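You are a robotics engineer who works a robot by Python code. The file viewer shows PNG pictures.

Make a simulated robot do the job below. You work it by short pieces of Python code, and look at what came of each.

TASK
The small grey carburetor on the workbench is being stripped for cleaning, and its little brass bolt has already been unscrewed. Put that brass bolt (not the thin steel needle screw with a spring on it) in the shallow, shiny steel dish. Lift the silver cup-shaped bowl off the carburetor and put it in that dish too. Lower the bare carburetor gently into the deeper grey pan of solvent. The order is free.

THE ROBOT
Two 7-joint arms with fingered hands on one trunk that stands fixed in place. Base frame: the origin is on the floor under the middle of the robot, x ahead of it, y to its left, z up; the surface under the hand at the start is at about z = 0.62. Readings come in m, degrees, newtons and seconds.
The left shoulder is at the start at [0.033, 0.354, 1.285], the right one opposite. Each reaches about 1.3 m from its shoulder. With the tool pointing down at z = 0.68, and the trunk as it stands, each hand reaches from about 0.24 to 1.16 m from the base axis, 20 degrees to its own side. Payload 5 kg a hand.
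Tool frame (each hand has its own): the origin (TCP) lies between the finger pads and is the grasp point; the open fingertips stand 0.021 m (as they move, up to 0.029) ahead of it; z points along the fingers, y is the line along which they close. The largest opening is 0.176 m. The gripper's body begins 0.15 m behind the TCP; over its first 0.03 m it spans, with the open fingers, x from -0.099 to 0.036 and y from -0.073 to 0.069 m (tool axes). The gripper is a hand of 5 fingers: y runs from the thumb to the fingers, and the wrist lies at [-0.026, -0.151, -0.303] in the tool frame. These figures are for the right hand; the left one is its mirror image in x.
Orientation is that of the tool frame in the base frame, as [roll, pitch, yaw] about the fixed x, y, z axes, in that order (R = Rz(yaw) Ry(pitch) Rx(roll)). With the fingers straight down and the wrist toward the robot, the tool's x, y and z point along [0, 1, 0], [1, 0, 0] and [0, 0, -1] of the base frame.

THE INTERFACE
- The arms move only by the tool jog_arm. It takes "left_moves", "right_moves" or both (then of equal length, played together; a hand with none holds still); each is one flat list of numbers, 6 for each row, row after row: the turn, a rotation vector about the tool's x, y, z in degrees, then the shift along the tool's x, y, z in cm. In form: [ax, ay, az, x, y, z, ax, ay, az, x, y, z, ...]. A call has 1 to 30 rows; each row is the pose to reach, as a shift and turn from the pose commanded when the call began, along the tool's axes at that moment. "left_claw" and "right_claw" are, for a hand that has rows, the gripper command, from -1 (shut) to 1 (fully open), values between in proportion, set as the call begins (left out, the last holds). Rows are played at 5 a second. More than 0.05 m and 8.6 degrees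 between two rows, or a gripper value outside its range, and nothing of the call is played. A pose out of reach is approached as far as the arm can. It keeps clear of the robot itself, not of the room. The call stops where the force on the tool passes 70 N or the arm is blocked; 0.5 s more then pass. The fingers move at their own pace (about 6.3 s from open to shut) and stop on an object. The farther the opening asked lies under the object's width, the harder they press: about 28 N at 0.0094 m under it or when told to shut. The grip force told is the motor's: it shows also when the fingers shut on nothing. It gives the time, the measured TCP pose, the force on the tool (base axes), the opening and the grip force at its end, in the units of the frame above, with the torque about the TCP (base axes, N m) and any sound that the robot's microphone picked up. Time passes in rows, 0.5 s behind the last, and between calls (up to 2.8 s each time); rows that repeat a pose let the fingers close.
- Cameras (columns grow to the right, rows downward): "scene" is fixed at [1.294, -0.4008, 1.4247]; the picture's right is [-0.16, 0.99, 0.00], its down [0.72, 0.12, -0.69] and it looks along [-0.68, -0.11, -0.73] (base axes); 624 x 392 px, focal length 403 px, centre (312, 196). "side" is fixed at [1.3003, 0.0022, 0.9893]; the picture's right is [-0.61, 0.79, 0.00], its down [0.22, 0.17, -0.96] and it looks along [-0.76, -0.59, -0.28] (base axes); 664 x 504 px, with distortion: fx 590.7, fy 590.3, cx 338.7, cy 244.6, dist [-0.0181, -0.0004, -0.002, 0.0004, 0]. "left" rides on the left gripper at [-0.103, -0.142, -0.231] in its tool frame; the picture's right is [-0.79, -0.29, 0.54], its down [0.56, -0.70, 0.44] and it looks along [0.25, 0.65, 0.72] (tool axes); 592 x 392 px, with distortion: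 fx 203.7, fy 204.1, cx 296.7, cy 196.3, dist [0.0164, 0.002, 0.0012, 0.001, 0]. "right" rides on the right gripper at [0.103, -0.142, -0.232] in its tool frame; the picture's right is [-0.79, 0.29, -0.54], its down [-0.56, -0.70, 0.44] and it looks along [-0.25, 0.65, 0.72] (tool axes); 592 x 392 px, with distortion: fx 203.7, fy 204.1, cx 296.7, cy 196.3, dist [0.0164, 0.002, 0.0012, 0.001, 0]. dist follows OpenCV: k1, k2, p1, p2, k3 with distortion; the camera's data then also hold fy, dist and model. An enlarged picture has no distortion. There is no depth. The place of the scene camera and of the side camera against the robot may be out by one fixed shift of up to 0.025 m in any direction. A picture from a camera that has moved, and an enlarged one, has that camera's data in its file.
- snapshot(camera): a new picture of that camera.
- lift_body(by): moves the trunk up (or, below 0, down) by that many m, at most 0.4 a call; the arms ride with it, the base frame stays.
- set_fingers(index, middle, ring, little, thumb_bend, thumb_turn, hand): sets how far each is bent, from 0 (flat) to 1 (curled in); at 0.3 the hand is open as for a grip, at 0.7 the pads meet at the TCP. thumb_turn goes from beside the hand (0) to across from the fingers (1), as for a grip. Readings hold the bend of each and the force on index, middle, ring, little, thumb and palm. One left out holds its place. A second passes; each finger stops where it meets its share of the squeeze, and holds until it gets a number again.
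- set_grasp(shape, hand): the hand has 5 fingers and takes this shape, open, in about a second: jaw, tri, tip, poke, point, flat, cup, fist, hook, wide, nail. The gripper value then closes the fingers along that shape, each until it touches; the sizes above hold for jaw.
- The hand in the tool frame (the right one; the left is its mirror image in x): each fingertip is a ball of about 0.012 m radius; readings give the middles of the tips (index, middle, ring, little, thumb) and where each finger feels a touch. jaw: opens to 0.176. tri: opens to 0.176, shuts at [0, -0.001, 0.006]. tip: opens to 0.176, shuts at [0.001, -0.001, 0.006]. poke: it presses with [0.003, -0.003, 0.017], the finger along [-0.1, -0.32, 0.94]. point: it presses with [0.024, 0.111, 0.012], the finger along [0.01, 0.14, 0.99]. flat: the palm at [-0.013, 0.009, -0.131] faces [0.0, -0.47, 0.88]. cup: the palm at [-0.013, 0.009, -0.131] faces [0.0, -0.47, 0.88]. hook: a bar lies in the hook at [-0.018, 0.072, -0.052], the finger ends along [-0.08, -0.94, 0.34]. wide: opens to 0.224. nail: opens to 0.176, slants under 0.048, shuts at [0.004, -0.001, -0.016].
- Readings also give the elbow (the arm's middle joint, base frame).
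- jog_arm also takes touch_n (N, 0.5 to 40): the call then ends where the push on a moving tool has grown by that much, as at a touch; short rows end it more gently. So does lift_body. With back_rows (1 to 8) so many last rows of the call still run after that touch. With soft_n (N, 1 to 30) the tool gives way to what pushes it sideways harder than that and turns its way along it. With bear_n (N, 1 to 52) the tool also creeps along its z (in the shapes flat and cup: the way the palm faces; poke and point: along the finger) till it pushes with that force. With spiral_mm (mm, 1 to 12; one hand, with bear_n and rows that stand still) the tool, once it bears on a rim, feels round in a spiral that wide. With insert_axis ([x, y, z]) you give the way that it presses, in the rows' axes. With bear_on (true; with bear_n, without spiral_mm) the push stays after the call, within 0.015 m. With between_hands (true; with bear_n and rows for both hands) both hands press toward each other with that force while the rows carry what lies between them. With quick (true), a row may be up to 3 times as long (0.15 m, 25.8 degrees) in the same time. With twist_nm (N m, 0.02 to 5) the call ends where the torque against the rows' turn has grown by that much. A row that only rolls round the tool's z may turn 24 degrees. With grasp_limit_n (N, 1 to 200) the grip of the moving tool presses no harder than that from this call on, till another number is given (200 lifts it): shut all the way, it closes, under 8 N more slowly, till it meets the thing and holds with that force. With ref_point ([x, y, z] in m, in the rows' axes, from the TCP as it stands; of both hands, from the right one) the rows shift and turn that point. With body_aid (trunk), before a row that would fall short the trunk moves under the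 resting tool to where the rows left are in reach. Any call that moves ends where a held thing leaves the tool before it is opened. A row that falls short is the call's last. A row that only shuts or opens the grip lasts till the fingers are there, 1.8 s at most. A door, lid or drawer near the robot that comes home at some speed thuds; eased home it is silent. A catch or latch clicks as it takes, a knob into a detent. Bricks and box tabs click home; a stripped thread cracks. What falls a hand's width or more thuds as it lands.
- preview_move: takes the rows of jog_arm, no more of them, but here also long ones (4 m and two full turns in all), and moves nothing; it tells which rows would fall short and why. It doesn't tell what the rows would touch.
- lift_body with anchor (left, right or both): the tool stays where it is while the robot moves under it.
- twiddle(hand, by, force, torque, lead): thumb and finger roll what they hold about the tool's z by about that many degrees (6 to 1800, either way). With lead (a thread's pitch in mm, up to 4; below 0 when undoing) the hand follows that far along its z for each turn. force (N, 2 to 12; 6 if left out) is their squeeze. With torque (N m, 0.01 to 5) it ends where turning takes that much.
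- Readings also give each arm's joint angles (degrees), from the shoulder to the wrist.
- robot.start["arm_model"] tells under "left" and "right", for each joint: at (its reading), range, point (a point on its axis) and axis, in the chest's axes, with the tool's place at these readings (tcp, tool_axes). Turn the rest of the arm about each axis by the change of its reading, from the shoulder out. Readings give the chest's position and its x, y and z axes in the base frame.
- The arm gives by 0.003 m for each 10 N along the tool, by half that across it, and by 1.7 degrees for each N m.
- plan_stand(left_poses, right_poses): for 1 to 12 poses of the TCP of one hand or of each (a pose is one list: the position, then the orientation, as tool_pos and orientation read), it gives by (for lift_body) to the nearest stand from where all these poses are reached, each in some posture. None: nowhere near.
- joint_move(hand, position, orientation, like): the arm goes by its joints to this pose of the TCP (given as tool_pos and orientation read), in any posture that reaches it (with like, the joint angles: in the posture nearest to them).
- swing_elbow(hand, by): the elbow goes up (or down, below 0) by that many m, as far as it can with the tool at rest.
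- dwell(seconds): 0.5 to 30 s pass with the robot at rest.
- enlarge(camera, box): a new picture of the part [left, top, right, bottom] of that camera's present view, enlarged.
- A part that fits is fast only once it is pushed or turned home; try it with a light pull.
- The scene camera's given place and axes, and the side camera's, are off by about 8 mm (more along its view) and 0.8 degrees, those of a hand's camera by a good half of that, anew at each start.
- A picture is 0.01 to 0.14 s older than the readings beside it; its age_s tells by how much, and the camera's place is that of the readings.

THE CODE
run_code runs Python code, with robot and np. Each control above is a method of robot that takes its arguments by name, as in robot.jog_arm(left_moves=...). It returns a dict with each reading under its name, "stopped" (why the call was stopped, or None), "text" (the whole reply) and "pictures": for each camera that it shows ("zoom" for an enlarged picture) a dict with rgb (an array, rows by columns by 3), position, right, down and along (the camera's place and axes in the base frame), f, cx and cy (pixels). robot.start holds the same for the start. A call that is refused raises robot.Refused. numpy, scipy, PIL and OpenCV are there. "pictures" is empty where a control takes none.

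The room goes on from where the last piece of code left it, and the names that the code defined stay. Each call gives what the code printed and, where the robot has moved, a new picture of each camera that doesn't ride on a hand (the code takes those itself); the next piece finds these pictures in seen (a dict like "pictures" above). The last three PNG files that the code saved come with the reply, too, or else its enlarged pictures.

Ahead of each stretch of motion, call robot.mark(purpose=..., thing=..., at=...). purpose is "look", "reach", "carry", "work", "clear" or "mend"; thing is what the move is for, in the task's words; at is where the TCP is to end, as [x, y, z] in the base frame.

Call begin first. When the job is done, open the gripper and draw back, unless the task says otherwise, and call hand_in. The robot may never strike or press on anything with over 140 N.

Request:
begin()

```text
The code runs in /workdir/runs/start0.
time: 0.0
left_tool_pos: [0.6496, -0.1289, 1.0609]
left_orientation: [-180.0, 0.1, 90.1]
left_wrist_force: [-0.5, 0.1, -0.3]
left_ft_torque: [0.0, -0.03, 0.0]
left_grip_width: 0.1757
left_gripper_force: 0.0
left_shape: jaw
left_bend: [0.3, 0.3, 0.3, 0.3, 0.3, 0.97]
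left_finger forces: [0.0, 0.1, 0.1, 0.0, 0.0, 0.0]
left_fingertips: [[-0.0118, 0.1006, 0.0065], [0.0185, 0.0999, 0.0075], [0.0477, 0.1007, 0.0], [0.0753, 0.098, -0.0318], [0.0003, -0.1009, 0.0041]]
left_joint angles: [77.7, -1.0, -66.1, 104.8, 37.7, -116.8, 80.4]
left_elbow: [0.5183, 0.3132, 1.1717]
right_tool_pos: [0.4024, -0.6076, 0.8746]
right_orientation: [-179.9, 0.3, 90.0]
right_wrist_force: [-0.8, 0.1, 0.4]
right_ft_torque: [-0.03, -0.04, 0.01]
right_grip_width: 0.1756
right_gripper_force: 0.1
right_shape: jaw
right_bend: [0.3, 0.3, 0.3, 0.3, 0.3, 0.97]
right_finger forces: [0.0, 0.0, 0.1, 0.0, 0.0, 0.0]
right_fingertips: [[0.0107, 0.0997, 0.0057], [-0.019, 0.1002, 0.0072], [-0.0486, 0.1009, -0.0002], [-0.075, 0.0978, -0.0322], [-0.0004, -0.1015, 0.0031]]
right_joint angles: [-46.4, 46.5, 50.4, 145.2, 56.6, -71.6, 17.9]
right_elbow: [-0.1979, -0.7367, 1.0556]
trunk travel left (down, up): [-0.444, 0.357]
chest position: [0.0307, 0.0004, 1.2856]
chest axes: [[0.998, 0.0004, -0.0636], [-0.0004, 1.0, 0.0001], [0.0636, -0.0001, 0.998]]
at 0 s; pictures: scene, side
```

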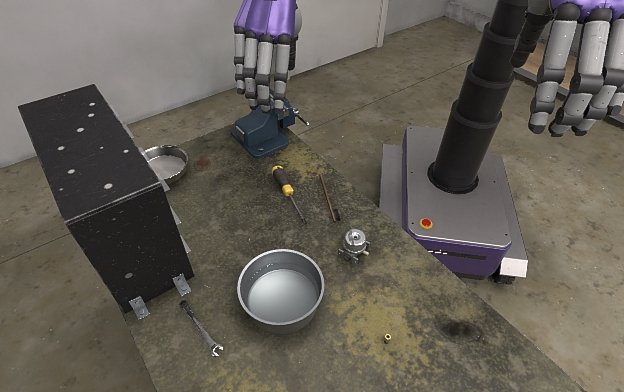

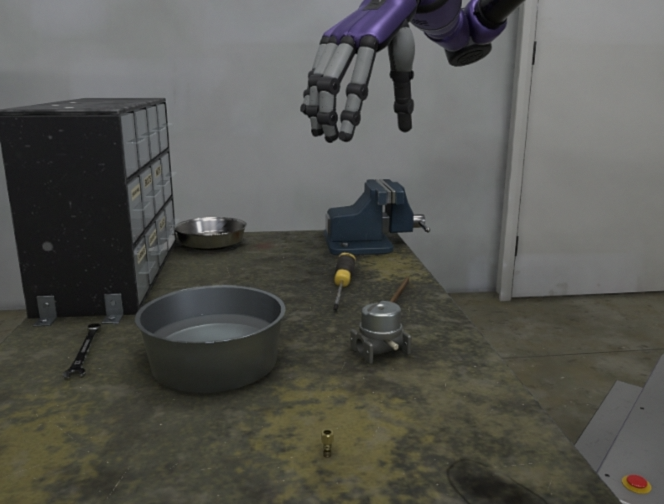

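```python
from PIL import Image
import cv2, json
print(robot.start.keys())
print(robot.start['arm_model'])
P0 = robot.start['pictures']
for k,v in P0.items():
    print(k,{a:b for a,b in v.items() if a!='rgb'})
def zoom(cam,box,name=None):
    r=robot.enlarge(camera=cam,box=box)
    p=r['pictures']['zoom']
    if name: Image.fromarray(np.array(p['rgb']).astype(np.uint8)).save(name)
    return p
z1=zoom('scene',[325,215,385,275],'z1.png')
z2=zoom('side',[340,285,424,375],'z2.png')
z3=zoom('side',[297,412,357,472],'z3.png')
for z in (z1,z2,z3): print(z['rgb'].shape,{a:b for a,b in z.items() if a!='rgb'})
```

```text
dict_keys(['stopped', 'text', 'time', 'left_tool_pos', 'left_orientation', 'left_wrist_force', 'left_ft_torque', 'left_grip_width', 'left_gripper_force', 'left_shape', 'left_bend', 'left_finger forces', 'left_fingertips', 'left_joint angles', 'left_elbow', 'right_tool_pos', 'right_orientation', 'right_wrist_force', 'right_ft_torque', 'right_grip_width', 'right_gripper_force', 'right_shape', 'right_bend', 'right_finger forces', 'right_fingertips', 'right_joint angles', 'right_elbow', 'trunk travel left (down, up)', 'chest position', 'chest axes', 'pictures', 'arm_model'])
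{'left': {'at': [77.72, -0.98, -66.14, 104.75, 37.7, -116.84, 80.42], 'range': [[-66.0, 170.0], [-23.0, 147.0], [-147.0, 147.0], [2.0, 144.0], [-164.0, 164.0], [-115.0, 115.0], [-172.0, 172.0]], 'point': [[0.0018, 0.2685, -0.0003], [0.0018, 0.3543, -0.0003], [0.1486, 0.3517, -0.0301], [0.4934, 0.3121, -0.0849], [0.5013, 0.1732, -0.0238], [0.4429, -0.1025, 0.1132], [0.4793, -0.1025, 0.0719]], 'axis': [[0.0, -1.0, 0.0001], [0.1989, 0.0001, 0.98], [-0.9799, 0.0171, 0.1989], [-0.1887, -0.4045, -0.8948], [0.1865, 0.8799, -0.4371], [-0.7389, -0.1676, -0.6527], [-0.662, -0.0005, 0.7495]], 'slides': [False, False, False, False, False, False, False], 'tcp': [0.6167, -0.1286, -0.1769], 'tool_axes': [[-0.0012, 1.0, -0.0004], [0.997, 0.0013, 0.0776], [0.0776, -0.0003, -0.997]]}, 'right': {'at': [-46.42, 46.54, 50.42, 145.16, 56.63, -71.64, 17.87], 'range': [[-66.0, 170.0], [-23.0, 147.0], [-147.0, 147.0], [2.0, 144.0], [-164.0, 164.0], [-115.0, 115.0], [-172.0, 172.0]], 'point': [[0.0018, -0.2683, -0.0003], [0.0018, -0.354, -0.0003], [-0.0718, -0.4627, -0.0723], [-0.2125, -0.7359, -0.2428], [-0.0666, -0.7239, -0.202], [0.2112, -0.6321, -0.0897], [0.2475, -0.6323, -0.131]], 'axis': [[0.0, -1.0, 0.0001], [-0.6995, 0.0001, 0.7146], [-0.4915, -0.7259, -0.4811], [-0.2086, -0.4382, 0.8744], [0.8865, 0.293, 0.3583], [0.2303, -0.9507, 0.2076], [0.6602, -0.0041, -0.7511]], 'slides': [False, False, False, False, False, False, False], 'tcp': [0.3843, -0.6074, -0.3803], 'tool_axes': [[0.0001, 1.0, -0.0053], [0.9972, 0.0003, 0.0752], [0.0752, -0.0053, -0.9972]]}}
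scene {'position': array([ 1.294 , -0.4008,  1.4247]), 'right': array([-0.163 ,  0.9866,  0.    ]), 'down': array([ 0.7161,  0.1183, -0.6879]), 'along': array([-0.6787, -0.1121, -0.7258]), 'f': 403.3, 'cx': 312.0, 'cy': 196.0, 'age_s': 0.049}
right {'position': array([ 0.2622, -0.5022,  1.1052]), 'right': array([ 0.2897, -0.7869,  0.5448]), 'down': array([-0.7027, -0.5614, -0.4372]), 'along': array([ 0.6499, -0.2561, -0.7155]), 'f': 203.7, 'cx': 296.7, 'cy': 196.3, 'fy': 204.1, 'dist': array([0.0164, 0.002 , 0.0012, 0.001 , 0.    ]), 'model': 'radial', 'age_s': 0.038}
left {'position': array([ 0.5077, -0.2323,  1.2903]), 'right': array([-0.287 , -0.7902, -0.5415]), 'down': array([-0.702 ,  0.5581, -0.4424]), 'along': array([ 0.6517,  0.2533, -0.715 ]), 'f': 203.7, 'cx': 296.7, 'cy': 196.3, 'fy': 204.1, 'dist': array([0.0164, 0.002 , 0.0012, 0.001 , 0.    ]), 'model': 'radial', 'age_s': 0.017}
side {'position': array([1.3003, 0.0022, 0.9893]), 'right': array([-0.6134,  0.7898,  0.    ]), 'down': array([ 0.2242,  0.1741, -0.9589]), 'along': array([-0.7573, -0.5881, -0.2839]), 'f': 590.7, 'cx': 338.7, 'cy': 244.6, 'fy': 590.3, 'dist': array([-0.0181, -0.0004, -0.002 ,  0.0004,  0.    ]), 'model': 'radial', 'age_s': 0.086}
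(392, 624, 3) {'position': array([ 1.294 , -0.4008,  1.4247]), 'right': array([-0.163 ,  0.9866,  0.    ]), 'down': array([ 0.7161,  0.1183, -0.6879]), 'along': array([-0.6787, -0.1121, -0.7258]), 'f': 2635.2, 'cx': 31.1, 'cy': -124.1, 'age_s': 0.049}
(504, 664, 3) {'position': array([1.3003, 0.0022, 0.9893]), 'right': array([-0.6134,  0.7898,  0.    ]), 'down': array([ 0.2242,  0.1741, -0.9589]), 'along': array([-0.7573, -0.5881, -0.2839]), 'f': 3295.7, 'cx': 90.0, 'cy': -225.6, 'age_s': 0.086}
(504, 664, 3) {'position': array([1.3003, 0.0022, 0.9893]), 'right': array([-0.6134,  0.7898,  0.    ]), 'down': array([ 0.2242,  0.1741, -0.9589]), 'along': array([-0.7573, -0.5881, -0.2839]), 'f': 4904.9, 'cx': 429.9, 'cy': -1395.4, 'age_s': 0.086}
at 0 s; pictures: z1.png, z2.png, z3.png
```

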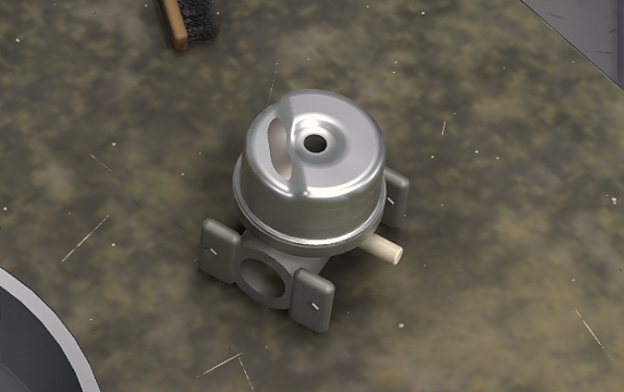

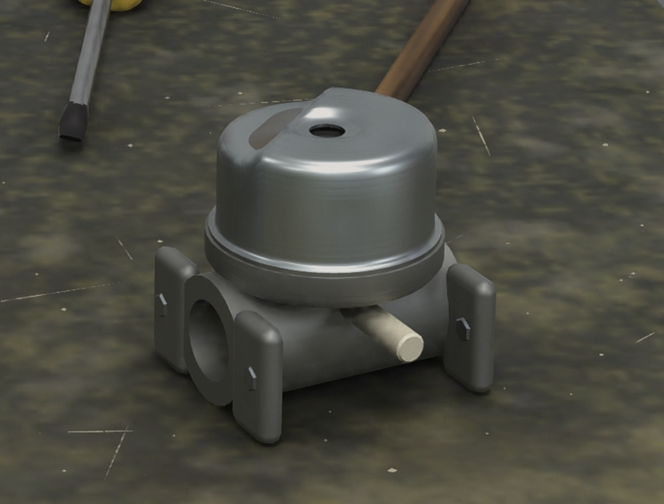

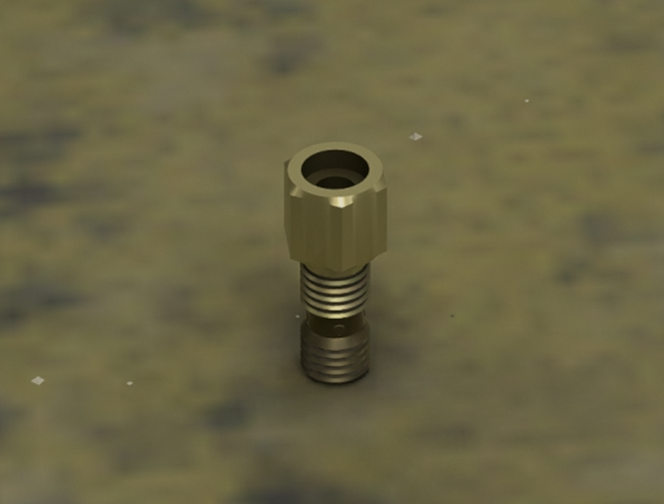

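```python
def snap(cam,name=None,scale=1):
    r=robot.snapshot(camera=cam)
    p=r['pictures'][cam]
    if name:
        im=Image.fromarray(np.array(p['rgb']).astype(np.uint8))
        if scale!=1: im=im.resize((im.width*scale,im.height*scale),Image.BICUBIC)
        im.save(name)
    return p
pl=snap('left','l.png',2); pr=snap('right','r.png',2)
z4=zoom('scene',[370,322,404,356],'z4.png')
```

```text
at 0 s; pictures: l.png, r.png, z4.png
```

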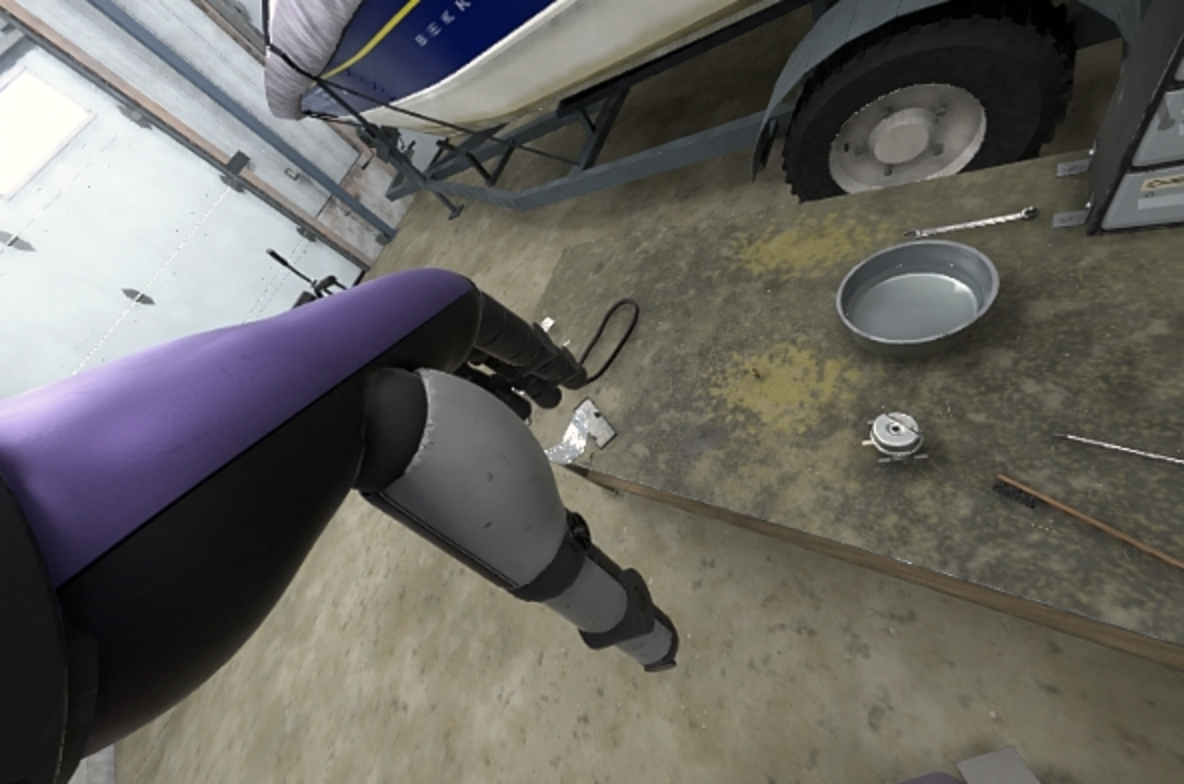

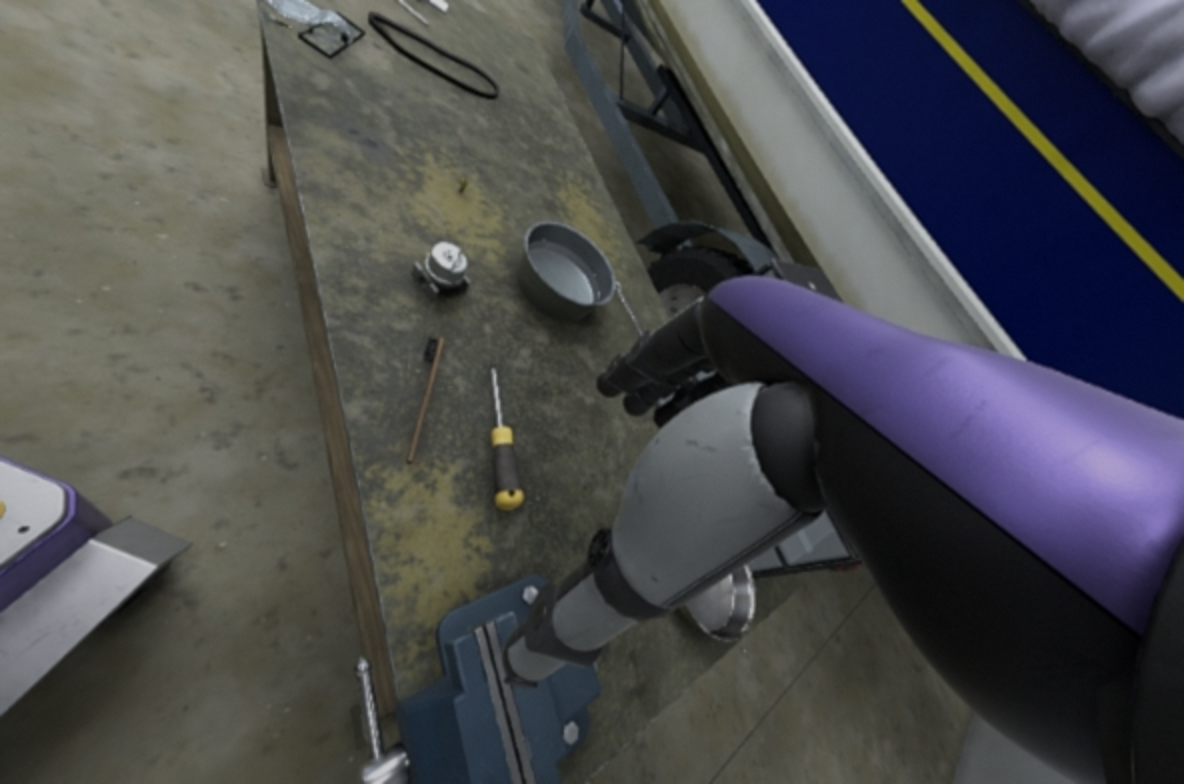

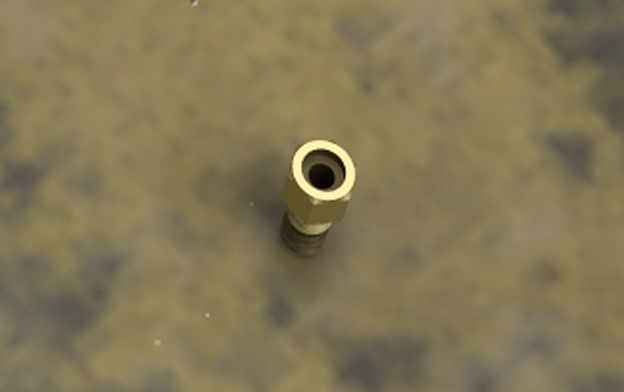

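```python
z5=zoom('left',[423,195,473,240],'z5.png')
z6=zoom('right',[197,112,247,157],'z6.png')
z7=zoom('left',[360,170,400,205],'z7.png')
```

```text
at 0 s; pictures: z5.png, z6.png, z7.png
```

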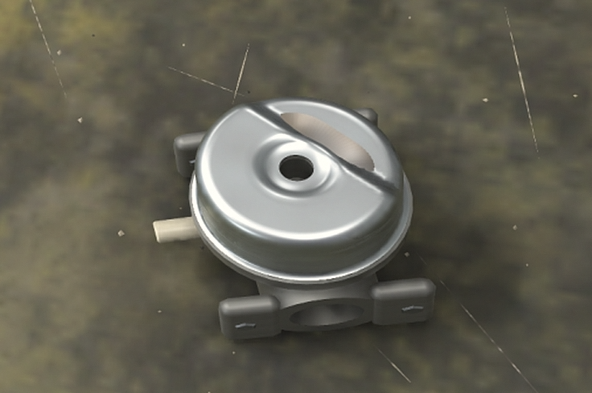

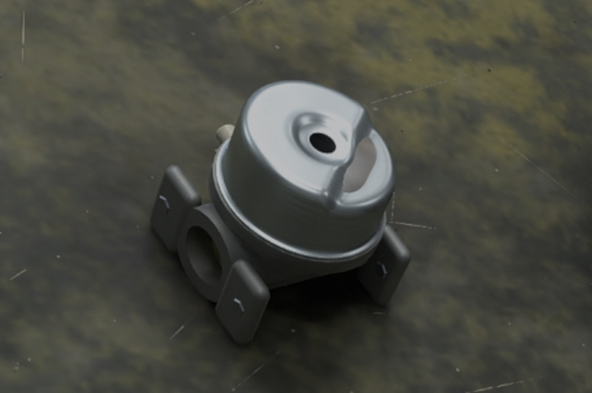

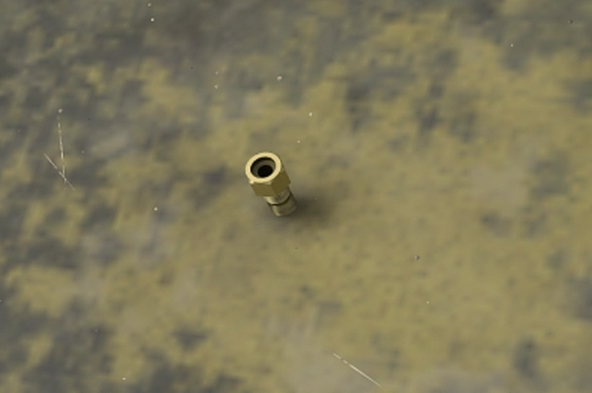

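```python
z8=zoom('right',[212,76,252,111],'z8.png')
z9=zoom('scene',[120,130,210,200],'z9.png')
z10=zoom('side',[155,195,265,270],'z10.png')
```

```text
at 0 s; pictures: z8.png, z9.png, z10.png
```

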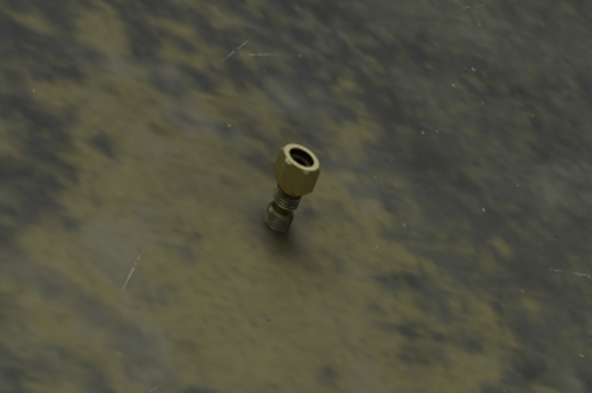

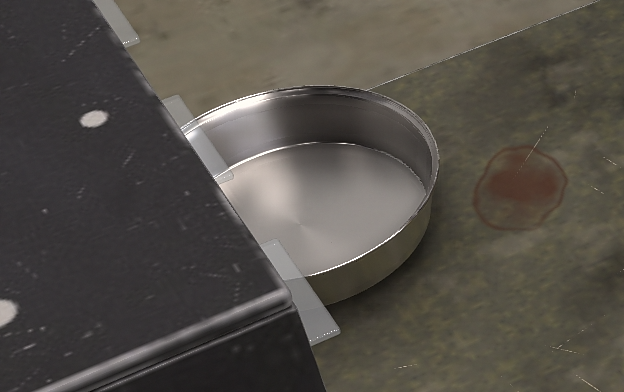

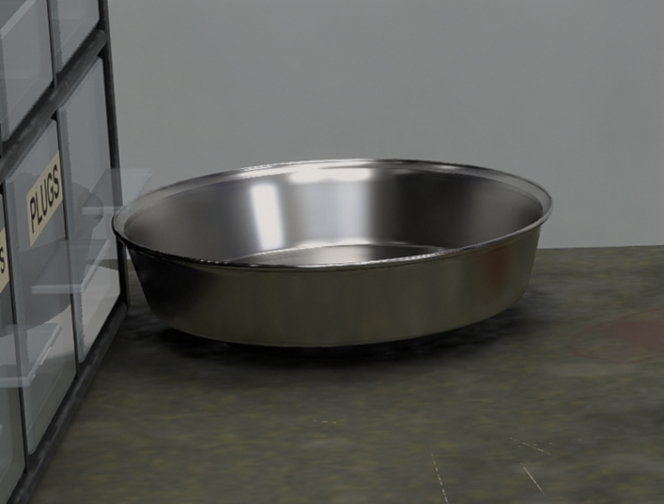

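```python
from scipy.spatial.transform import Rotation as Rot
from scipy.optimize import least_squares
np.set_printoptions(precision=4,suppress=True,linewidth=160)
def camR(p):
    M=np.array([p['right'],p['down'],p['along']]).T
    U,_,Vt=np.linalg.svd(M); return U@Vt
def nray(p,uv):
    if 'dist' in p and p.get('dist') is not None:
        K=np.array([[p['f'],0,p['cx']],[0,p.get('fy',p['f']),p['cy']],[0,0,1]])
        q=cv2.undistortPoints(np.array([[uv]],float),K,np.array(p['dist']))[0,0]
    else: q=((uv[0]-p['cx'])/p['f'],(uv[1]-p['cy'])/p['f'])
    d=np.array([q[0],q[1],1.]); return d/np.linalg.norm(d)
def ray(p,uv): return np.array(p['position']),camR(p)@nray(p,uv)
def tri_rays(rs):
    A=np.zeros((3,3));b=np.zeros(3)
    for o,d in rs:
        M=np.eye(3)-np.outer(d,d);A+=M;b+=M@o
    X=np.linalg.solve(A,b)
    return X,[np.linalg.norm(np.cross(X-o,d)) for o,d in rs]
obs={
'hole':[('scene',z1,(315,143)),('side',z2,(327.5,130.5)),('left',z5,(296,167.5)),('right',z6,(322,142.5))],
'btop':[('scene',z4,(323,170)),('side',z3,(335.5,168.5)),('left',z7,(263,167)),('right',z8,(301,157))],
'scr':[('scene',z1,(238,355)),('side',z2,(127,431)),('left',z5,(236,93)),('right',z6,(392,223))],
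'inlet':[('scene',z1,(398,256)),('side',z2,(409,347)),('left',z5,(156,231))],
'sp1':[('scene',z1,(402,326)),('side',z2,(392,469)),('left',z5,(121,233))],
'sp2':[('scene',z4,(157,343)),('side',z3,(38,380)),('left',z7,(279,78))],
'sp3':[('scene',z4,(207,315)),('side',z3,(129,383)),('left',z7,(310,114))],
}
for k,v in obs.items():
    X,e=tri_rays([ray(p,uv) for c,p,uv in v]); print(k,X,np.array(e))
    X,e=tri_rays([ray(p,uv) for c,p,uv in v[:2]]); print('   fixed',X,np.array(e))
    if len(v)==4:
        X,e=tri_rays([ray(p,uv) for c,p,uv in v[2:]]); print('   hands',X,np.array(e))
z11=zoom('scene',[222,95,317,165],'z11.png')
z12=zoom('side',[315,170,440,265],'z12.png')
z13=zoom('right',[170,275,390,392],'z13.png')
```

```text
hole [ 0.7057 -0.388   0.6828] [0.0088 0.0098 0.0092 0.0072]
   fixed [ 0.7126 -0.3915  0.6912] [0.0062 0.0062]
   hands [ 0.7142 -0.383   0.6652] [0.0005 0.0005]
btop [ 0.918  -0.304   0.6455] [0.0061 0.01   0.0089 0.0076]
   fixed [ 0.9248 -0.3073  0.6566] [0.0039 0.0039]
   hands [ 0.9329 -0.2972  0.6259] [0.0003 0.0003]
scr [ 0.7572 -0.4068  0.6206] [0.0084 0.0098 0.0095 0.0069]
   fixed [ 0.7638 -0.41    0.6299] [0.0058 0.0058]
   hands [ 0.7671 -0.4023  0.6012] [0. 0.]
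inlet [ 0.7257 -0.3535  0.6497] [0.009  0.0061 0.0092]
   fixed [ 0.7285 -0.3576  0.6529] [0.006 0.006]
sp1 [ 0.7387 -0.349   0.6261] [0.009  0.0062 0.0091]
   fixed [ 0.7417 -0.3529  0.6296] [0.006 0.006]
sp2 [ 0.9521 -0.3258  0.6353] [0.0081 0.0027 0.0082]
   fixed [ 0.9488 -0.3318  0.6314] [0.0036 0.0036]
sp3 [ 0.9406 -0.3221  0.6284] [0.0046 0.0037 0.0039]
   fixed [ 0.9424 -0.3235  0.631 ] [0.0035 0.0035]
at 0 s; pictures: z11.png, z12.png, z13.png
```

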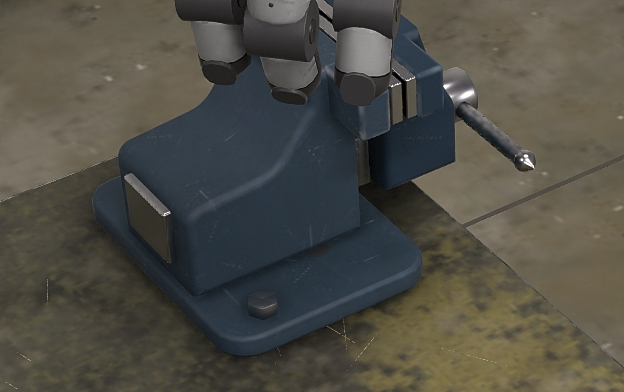

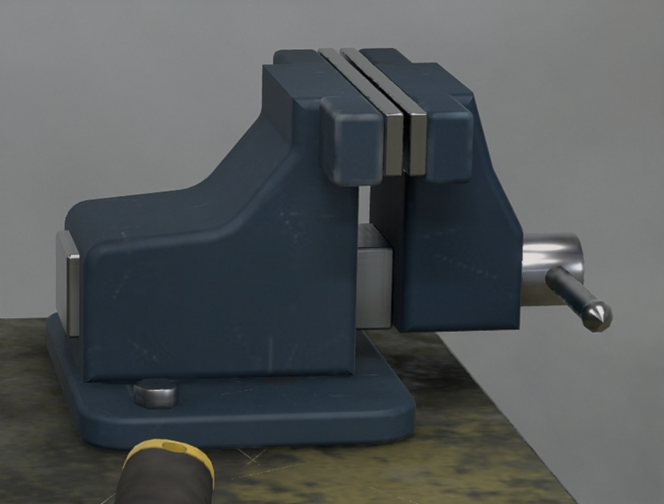

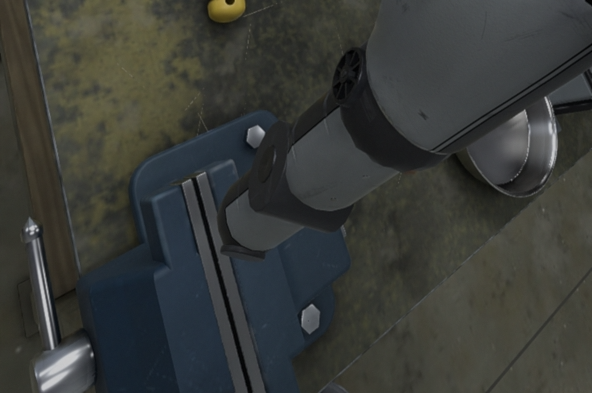

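```python
def proj(p,X):
    X=np.atleast_2d(X); q=(X-np.array(p['position']))@camR(p)
    x=q[:,0]/q[:,2];y=q[:,1]/q[:,2]
    if p.get('dist') is not None:
        k1,k2,p1,p2,k3=p['dist'];r2=x*x+y*y;rad=1+k1*r2+k2*r2*r2+k3*r2**3
        x,y=x*rad+2*p1*x*y+p2*(r2+2*x*x),y*rad+p1*(r2+2*y*y)+2*p2*x*y
    return np.stack([x*p['f']+p['cx'],y*p.get('fy',p['f'])+p['cy']],1)
def ortho(p,c,half,res,z):
    n=int(round(2*half/res))+1
    g=(np.arange(n)-(n-1)/2)*res
    xx,yy=np.meshgrid(c[0]+g,c[1]-g)
    uv=proj(p,np.stack([xx.ravel(),yy.ravel(),np.full(xx.size,z)],1)).reshape(n,n,2).astype(np.float32)
    return cv2.remap(np.array(p['rgb']).astype(np.uint8),uv[...,0],uv[...,1],cv2.INTER_LINEAR)
base={c:snap(c) for c in ('scene','side','left','right')}
ims=[ortho(base[c],(0.75,-0.55),0.55,0.002,0.62) for c in base]
Image.fromarray(np.vstack([np.hstack(ims[:2]),np.hstack(ims[2:])])).save('o.png')
zf1=zoom('side',[290,20,430,150],'zf1.png')
zf2=zoom('scene',[500,20,624,145],'zf2.png')
```

```text
at 0 s; pictures: o.png, zf1.png, zf2.png
```

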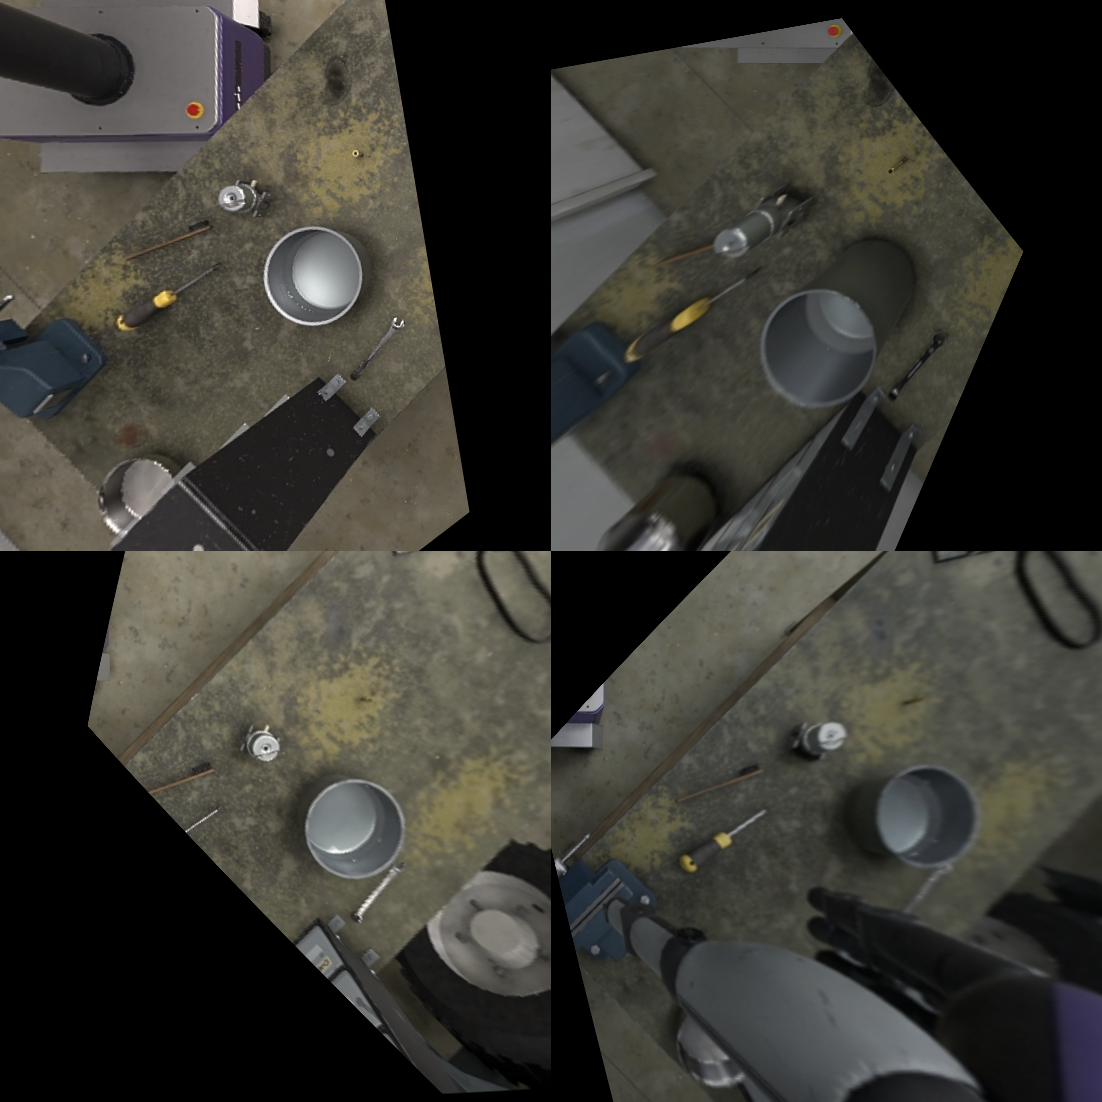

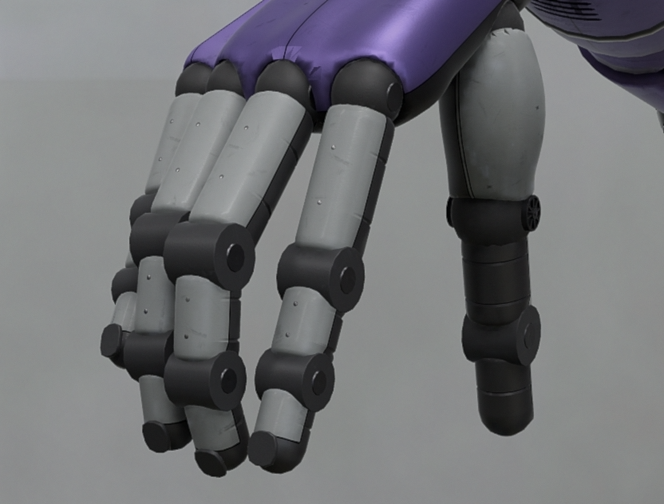

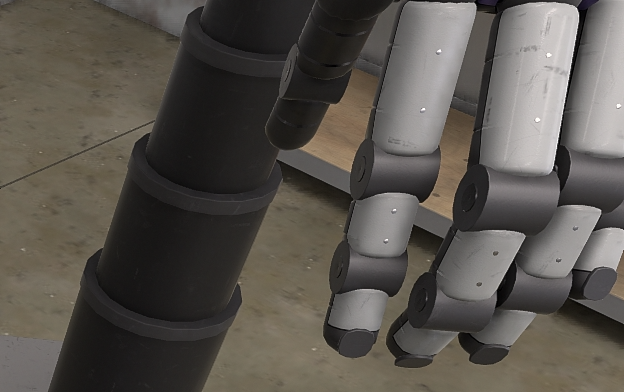

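```python
def zoom_at(cam,pb,X,halfw):
    c=np.array(X)
    pts=np.array([c+[a,b,0] for a in(-halfw,halfw) for b in(-halfw,halfw)])
    q=(pts-pb['position'])@camR(pb)
    if (q[:,2]<0.02).any(): return None
    uv=proj(pb,pts);H,W=pb['rgb'].shape[:2]
    l,t=uv.min(0);r,b=uv.max(0)
    if l<0 or t<0 or r>W or b>H: return None
    return zoom(cam,[int(l),int(t),int(np.ceil(r)),int(np.ceil(b))])
def prep(im):
    g=cv2.cvtColor(im,cv2.COLOR_RGB2GRAY).astype(np.float32)
    g=np.log(g+5)
    return cv2.GaussianBlur(g,(0,0),3)-cv2.GaussianBlur(g,(0,0),14)
def px2w(u,v): return (0.75+(u-275)*0.002,-0.55-(v-275)*0.002)
tp=[px2w(*a) for a in [(310,170),(330,195),(300,130),(370,120),(380,190),(410,260),(260,150),(190,200),(100,285),(140,272),(220,310),(180,350),(250,350),(130,390),(90,420),(170,410),(330,115),(395,230),(290,215),(420,300)]]
res=0.0005
refs={}
def match_pt(ref,z,c,zz=0.62,half=0.05):
    o=prep(ortho(z,c,half,res,zz))
    m=cv2.matchTemplate(o,ref,cv2.TM_CCOEFF_NORMED)
    _,s,_,loc=cv2.minMaxLoc(m)
    n=(m.shape[0]-1)/2
    X=np.array([c[0]+(loc[0]-n)*res,c[1]-(loc[1]-n)*res,zz])
    return s,X,proj(z,X)[0]
tobs={}
for i,c in enumerate(tp):
    X=np.array([*c,0.62])
    z=zoom_at('scene',base['scene'],X,0.026)
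    if z is None: continue
    ref=prep(ortho(z,c,0.026,res,0.62))[6:-6,6:-6]; refs[i]=(ref,c)
    o=[('scene',z,proj(z,X)[0])]; msg=''
    for cam in('side','left','right'):
        z=zoom_at(cam,base[cam],X,0.045)
        if z is None: continue
        s,Xm,uv=match_pt(ref,z,c)
        msg+=f' {cam} {s:.2f} {np.round((Xm-X)[:2]*1000,1)}'
        if s>0.6:o.append((cam,z,uv))
    print(i,np.round(c,3),msg)
    if len(o)>1: tobs['t%d'%i]=o
```

```text
0 [ 0.82 -0.34]  side 0.94 [-19.   -6.5] left 0.98 [-2.5 14.5] right 0.80 [-15.   5.]
1 [ 0.86 -0.39]  side 0.97 [-18. -10.] left 0.98 [-3.  14.5] right 0.98 [-16.    5.5]
2 [ 0.8  -0.26]  side 0.96 [-19.   -2.5] left 0.97 [-2. 14.] right 0.93 [-15.5   3.5]
3 [ 0.94 -0.24]  left 0.99 [-2.5 12. ] right 0.98 [-18.5   0.5]
4 [ 0.96 -0.38]  side 0.95 [-14. -12.] left 0.98 [-3.5 13.5] right 0.98 [-18.    4.5]
5 [ 1.02 -0.52]  side 0.94 [-12.5 -19.5] left 0.39 [-5.  14.5] right 0.38 [9.  2.5]
6 [ 0.72 -0.3 ]  side 0.96 [-23.5  -2. ] left 0.99 [-2.5 15.5] right 0.94 [-14.   6.]
7 [ 0.58 -0.4 ]  side 0.73 [-27.   -2.5] left 0.97 [-3.  17.5] right 0.89 [-12.5  10. ]
8 [ 0.4  -0.57]  side 0.41 [2.  3.5] right 0.98 [-11.5  15. ]
9 [ 0.48  -0.544]  side 0.37 [-11.5  -9. ] right 0.97 [-12.  14.]
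10 [ 0.64 -0.62]  side 0.35 [-27.  -12.5] right 0.98 [-12.5  13.5]
11 [ 0.56 -0.7 ]  side 0.33 [23.5 27. ] right 0.95 [-12.  15.]
12 [ 0.7 -0.7]  side 0.24 [-7.5 20.5] right 0.64 [-13.5  14. ]
13 [ 0.46 -0.78]  side 0.36 [26. 22.] right 0.27 [26.   2.5]
14 [ 0.38 -0.84]  side 0.35 [4.5 7. ] right 0.42 [-7.5 -1.5]
15 [ 0.54 -0.82]  side 0.29 [ 2.5 -4.5] right 0.32 [  9.5 -21. ]
16 [ 0.86 -0.23]  left 0.96 [-2.5 13. ] right 0.88 [-16.5   2. ]
17 [ 0.99 -0.46]  side 0.84 [-13.5 -16.5] left 0.88 [-4. 14.] right 0.38 [-15.   15.5]
18 [ 0.78 -0.43]  side 0.92 [-21.5  -9.5] left 0.77 [-2.  15.5] right 0.41 [-13.5   7. ]
at 0 s; pictures: 086_zoom.png, 087_zoom.png, 088_zoom.png
```

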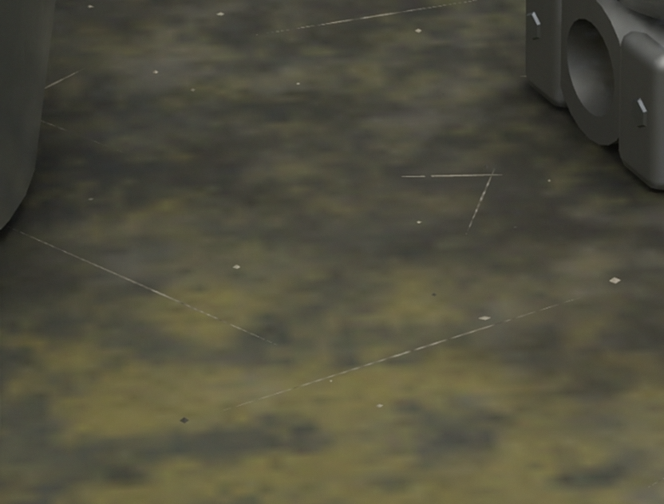

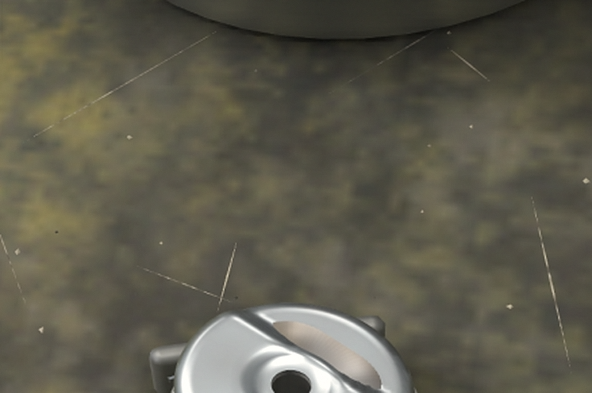

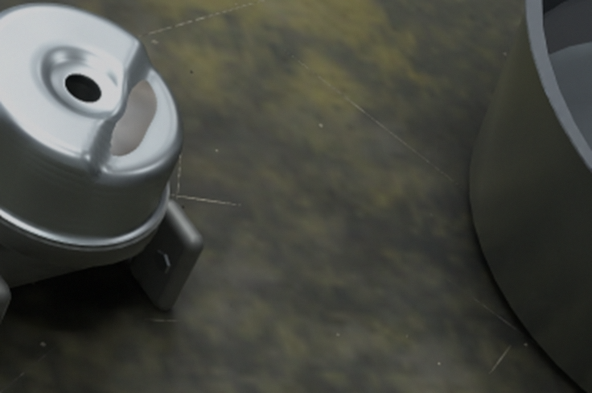

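```python
S=robot.start
def toolT(r,h): return np.array(r[h+'_tool_pos']),Rot.from_euler('xyz',r[h+'_orientation'],degrees=True).as_matrix()
def tips(r,h):
    p,R=toolT(r,h); return p+np.array(r[h+'_fingertips'])@R.T
tr=tips(S,'right');tl=tips(S,'left')
print('side',proj(zf1,tr));print('scene L',proj(zf2,tl));print('scene R',proj(z11,tr))
gcp=[('side',zf1,(506,409),tr[4]),('side',zf1,(279,445),tr[0]),('scene',zf2,(288,128),tl[4]),('scene',zf2,(349,330),tl[0]),('scene',z11,(361,78),tr[0])]
cams=['scene','side','left','right']
allobs={k:obs[k] for k in('hole','btop','inlet')}
allobs['t_scr']=obs['scr'];allobs['t_sp1']=obs['sp1']
allobs.update(tobs)
def corr(cam,p,par=None):
    if par is None: par=CAL
    i=cams.index(cam);d=par[6*i:6*i+6]
    R=camR(p);q=dict(p)
    q['position']=np.array(p['position'])+R@d[:3]+(par[24:27] if i<2 else 0)
    R2=R@Rot.from_rotvec(d[3:]).as_matrix()
    q['right'],q['down'],q['along']=R2.T
    return q
def solve(zprior=(0.62,0.005),verbose=True):
    names=list(allobs)
    X0=np.array([tri_rays([ray(p,uv) for c,p,uv in allobs[k]])[0] for k in names])
    O=[(cams.index(c),j,np.array(p['position']),camR(p),nray(p,uv)) for j,k in enumerate(names) for c,p,uv in allobs[k]]
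    nP=len(names)
    O+=[(cams.index(c),nP+j,np.array(p['position']),camR(p),nray(p,uv)) for j,(c,p,uv,X) in enumerate(gcp)]
    G=np.array([g[3] for g in gcp])
    ci=np.array([o[0] for o in O]);pj=np.array([o[1] for o in O]);po=np.array([o[2] for o in O]);Ro=np.array([o[3] for o in O]);no=np.array([o[4] for o in O])
    sig=np.where(pj<nP,0.0005,0.0015)
    ist=np.array([k.startswith('t') for k in names])
    def f(x,ret=False):
        par=x[:27];zt=x[27];X=x[28:].reshape(-1,3);XX=np.vstack([X,G])
        d=par[:24].reshape(4,6);Rc=Rot.from_rotvec(d[:,3:]).as_matrix()
        o=po+np.einsum('nij,nj->ni',Ro,d[ci,:3])+(ci<2)[:,None]*par[24:27]
        dd=np.einsum('nij,njk,nk->ni',Ro,Rc[ci],no)
        e=np.cross(XX[pj]-o,dd)
        if ret:return np.linalg.norm(e,axis=1)
        s=np.array([[.005,.005,.008]+[np.radians(.5)]*3]*2+[[.003,.003,.004]+[np.radians(.3)]*3]*2)
        return np.concatenate([(e/sig[:,None]).ravel(),(d/s).ravel(),par[24:27]/0.012,(X[ist,2]-zt)/0.0003,[(zt-zprior[0])/zprior[1]]])
    r=least_squares(f,np.concatenate([np.zeros(27),[0.62],X0.ravel()]),loss='soft_l1',f_scale=2,x_scale=0.005)
    C=np.linalg.inv(r.jac.T@r.jac);sd=np.sqrt(np.diag(C))
    X=r.x[28:].reshape(-1,3)
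    if verbose:
        e=f(r.x,True);print('res mm mean/max',e[pj<nP].mean()*1e3,e[pj<nP].max()*1e3,'gcp',e[pj>=nP]*1e3)
        d=r.x[:24].reshape(4,6);print(np.hstack([d[:,:3]*1e3,np.degrees(d[:,3:])]),r.x[24:27]*1e3,'ztab',r.x[27],sd[27])
        for j,k in enumerate(names):
            if not k.startswith('t'):print(k,X[j],sd[28+3*j:31+3*j])
    return r.x[:27],r.x[27],dict(zip(names,X))
CAL,ZT,PTS=solve()
```

```text
side [[287.3415 483.718 ]
 [232.805  481.8697]
 [179.9014 460.1249]
 [138.7132 383.6241]
 [510.2574 437.5609]]
scene L [[363.4544 335.9813]
 [428.5615 343.0872]
 [501.3871 337.4781]
 [598.8552 283.0566]
 [309.8639 128.5722]]
scene R [[ 398.865    78.2331]
 [ 330.8339   75.0182]
 [ 261.6474   54.5032]
 [ 195.4544  -20.8021]
 [ 462.4557 -164.7666]]
res mm mean/max 0.1671418502181494 0.5402400307696495 gcp [0.5589 1.145  1.609  0.8795 0.8091]
[[-2.5424 -0.6371 -6.3443  0.5206  0.9039  0.0419]
 [ 3.6179  4.6682  4.0885  0.3459 -0.1162 -0.3772]
 [ 0.8265  0.5157 -2.6478  0.0225  0.1033  0.04  ]
 [ 2.6867 -2.119  -1.3997  0.3494 -0.254   0.2476]] [ -4.697    1.5321 -16.7625] ztab 0.6195521471588338 0.0016920234329828754
hole [ 0.7067 -0.3818  0.6805] [0.0015 0.0012 0.0015]
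btop [ 0.9186 -0.2978  0.645 ] [0.0017 0.0015 0.0017]
inlet [ 0.7229 -0.3477  0.6429] [0.0015 0.0012 0.0017]
at 0 s; pictures: none, as the robot has not moved
```

```python
def onz(cam,p,uv,z):
    o,d=ray(corr(cam,p),uv); return o+d*(z-o[2])/d[2]
def tri(*a):
    X,e=tri_rays([ray(corr(c,p),uv) for c,p,uv in a]); return X,np.round(np.array(e)*1e3,1)
def fit_circle(views,x0):
    def f(x):
        th=np.linspace(0,2*np.pi,2000);C=np.stack([x[0]+x[3]*np.cos(th),x[1]+x[3]*np.sin(th),np.full_like(th,x[2])],1)
        out=[]
        for cam,p,pts in views:
            uv=proj(corr(cam,p),C)
            for q in pts:
                i=np.argmin(np.linalg.norm(uv[:-1]-q,axis=1));t=uv[i+1]-uv[i];t/=np.linalg.norm(t)
                out.append(t[0]*(q[1]-uv[i,1])-t[1]*(q[0]-uv[i,0]))
        return np.array(out)
    r=least_squares(f,x0,diff_step=1e-4);return r.x,np.abs(r.fun).max()
dish=fit_circle([('scene',z9,[(310,85),(250,96),(200,118),(380,94),(425,124),(439,165),(425,205),(380,248),(320,273)]),('side',z10,[(112,222),(552,203),(340,159),(300,268),(200,175),(480,170),(450,254),(180,259)])],[0.5,-1.0,0.65,0.08]);print('dish',dish)
print('dish floor',[onz('scene',z9,uv,0.622) for uv in[(330,143),(250,158),(400,160),(425,190)]])
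za=zoom('scene',[230,240,335,340],'za.png');zb=zoom('side',[125,275,295,400],'zb.png');zc=zoom('left',[410,110,510,185],'zc.png')
print('cab top near front',tri(('scene',base['scene'],(160,183)),('side',base['side'],(121,112))))
print('cab top far front',tri(('scene',base['scene'],(95,85)),('side',base['side'],(165,98))))
print('cab top far back',tri(('scene',base['scene'],(19,106)),('side',base['side'],(73,99))))
print('cab bottom near front',onz('side',base['side'],(137,314),ZT),'far front',onz('side',z10,(128,306),ZT))
print('vise handle',tri(('scene',z11,(530,162)),('side',z12,(598,316)),('right',z13,(29,218))))
print('vise jaw',tri(('scene',z11,(409,79)),('side',z12,(419,114)),('right',z13,(201,174))))
```

```text
dish (array([ 0.5128, -0.9433,  0.6599,  0.0751]), np.float64(2.2285933937501836))
dish floor [array([ 0.4407, -0.9598,  0.622 ]), array([ 0.4593, -0.9966,  0.622 ]), array([ 0.4478, -0.9178,  0.622 ]), array([ 0.4685, -0.8959,  0.622 ])]
cab top near front (array([ 0.8272, -0.7377,  0.9145]), array([1.6, 1.6]))
cab top far front (array([ 0.5518, -1.0133,  0.9186]), array([0., 0.]))
cab top far back (array([ 0.6755, -1.1214,  0.9217]), array([10., 10.]))
cab bottom near front [ 0.8318 -0.7361  0.6196] far front [ 0.5472 -1.0176  0.6196]
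vise handle (array([ 0.2776, -0.5589,  0.6681]), array([1.5, 0.8, 1.7]))
vise jaw (array([ 0.3231, -0.6175,  0.7465]), array([1. , 3.9, 4.7]))
at 0 s; pictures: za.png, zb.png, zc.png
```

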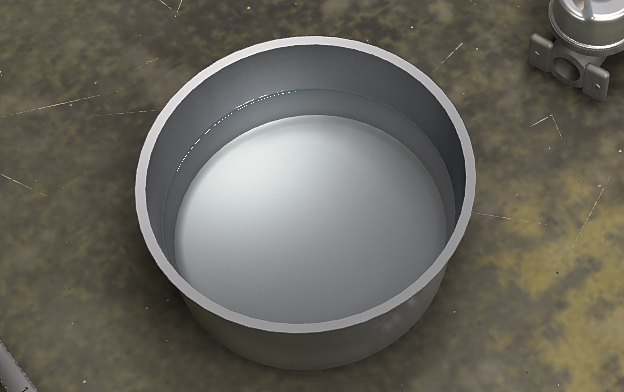

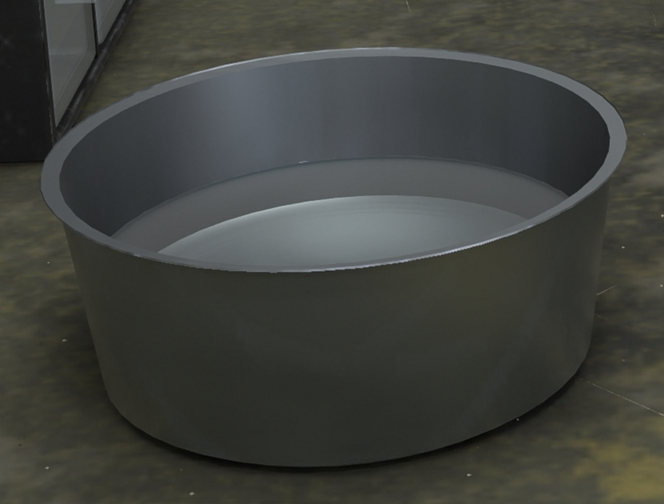

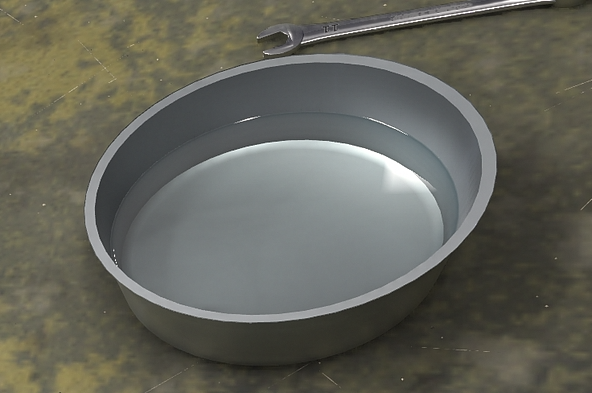

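```python
pan=fit_circle([('scene',za,[(146,190),(310,44),(465,180),(300,324)]),('side',zb,[(60,186),(610,142),(380,55)]),('left',zc,[(95,210),(320,63),(482,160),(250,315)])],[0.87,-0.53,0.69,0.09]);print('pan inner rim',pan)
print('liquid',fit_circle([('scene',za,[(310,89),(178,170),(225,116),(450,175)]),('side',zb,[(303,162),(130,222),(540,182)]),('left',zc,[(250,118),(385,124),(114,255)])],[0.87,-0.53,0.65,0.08]))
print('floor',fit_circle([('scene',za,[(320,115),(175,240),(445,220)]),('side',zb,[(390,195),(160,252)]),('left',zc,[(300,140),(443,230),(123,260)])],[0.87,-0.53,0.63,0.08]))
print('bolt base', onz('side',z3,(335,366),ZT),onz('right',z8,(278,223),ZT))
def width(cam,p,w,X):
    q=corr(cam,p);return w/p['f']*np.dot(X-q['position'],q['along'])
print('bolt head w',width('side',z3,387-284,PTS['btop']),'top ring',width('side',z3,383-288,PTS['btop']),'shank',width('side',z3,69,PTS['btop']))
print('bowl dia',width('side',z2,437-217,PTS['hole']),'flange',width('side',z2,445-205,PTS['hole']))
def draw(cam,p,circles,name,pts=()):
    im=cv2.resize(np.array(p['rgb']).astype(np.uint8),None,fx=2,fy=2,interpolation=cv2.INTER_CUBIC);q=corr(cam,p)
    th=np.linspace(0,2*np.pi,100)
    for k,(x,y,z,r) in enumerate(circles):
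        uv=proj(q,np.stack([x+r*np.cos(th),y+r*np.sin(th),th*0+z],1))
        cv2.polylines(im,[(uv*2).astype(np.int32)],True,[(255,0,0),(0,255,0),(0,128,255),(255,255,0)][k%4],1)
    for X in pts:
        u=proj(q,X)[0];cv2.circle(im,(int(u[0]*2),int(u[1]*2)),4,(255,0,255),1)
    Image.fromarray(im).save(name)
h=PTS['hole'];b=PTS['btop']
draw('side',z2,[(h[0],h[1],0.678,0.025),(h[0],h[1],0.657,0.0255),(h[0],h[1],0.654,0.028),(h[0],h[1],0.647,0.028)],'d1.png')
draw('side',z3,[(b[0],b[1],0.645,0.0058),(b[0],b[1],0.635,0.0058),(b[0],b[1],ZT,0.0043)],'d2.png')
print('ear bolts',tri(('scene',z1,(213,252)),('side',z2,(163,303))),tri(('scene',z1,(316,307)),('side',z2,(252,378))))
print('ear bolts back',tri(('left',z5,(245,326)),('right',z6,(165,203))),tri(('left',z5,(410,310)),('right',z6,(238,305))))
print('ear tops',tri(('scene',z1,(222,231)),('side',z2,(176,256))),tri(('scene',z1,(315,280)),('side',z2,(258,320))),tri(('left',z5,(249,305)),('side',z2,(472,274)),('right',z6,(184,184))),tri(('left',z5,(404,289)),('right',z6,(252,279))))
```

```text
pan inner rim (array([ 0.8622, -0.5238,  0.6898,  0.0835]), np.float64(0.7128575720023547))
liquid (array([ 0.8624, -0.5235,  0.6548,  0.0779]), np.float64(2.1209429733802905))
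floor (array([ 0.8622, -0.5236,  0.641 ,  0.0729]), np.float64(5.582946141245161))
bolt base [ 0.919  -0.2976  0.6196] [ 0.9191 -0.2981  0.6196]
bolt head w 0.011564531934378485 top ring 0.010666315861805397 shank 0.007747113625942868
bowl dia 0.0501302549267318 flange 0.054687550829161956
ear bolts (array([ 0.7262, -0.4133,  0.6354]), array([0.1, 0.1])) (array([ 0.7443, -0.3748,  0.6354]), array([0.3, 0.3]))
ear bolts back (array([ 0.6874, -0.3496,  0.6353]), array([0.2, 0.2])) (array([ 0.6697, -0.3872,  0.6351]), array([0.2, 0.2]))
ear tops (array([ 0.7251, -0.4107,  0.6475]), array([0.2, 0.2])) (array([ 0.7411, -0.3762,  0.6476]), array([0.2, 0.2])) (array([ 0.6889, -0.3527,  0.6467]), array([0.3, 0.2, 0.2])) (array([ 0.6726, -0.3874,  0.6462]), array([0.1, 0.1]))
at 0 s; pictures: d1.png, d2.png
```

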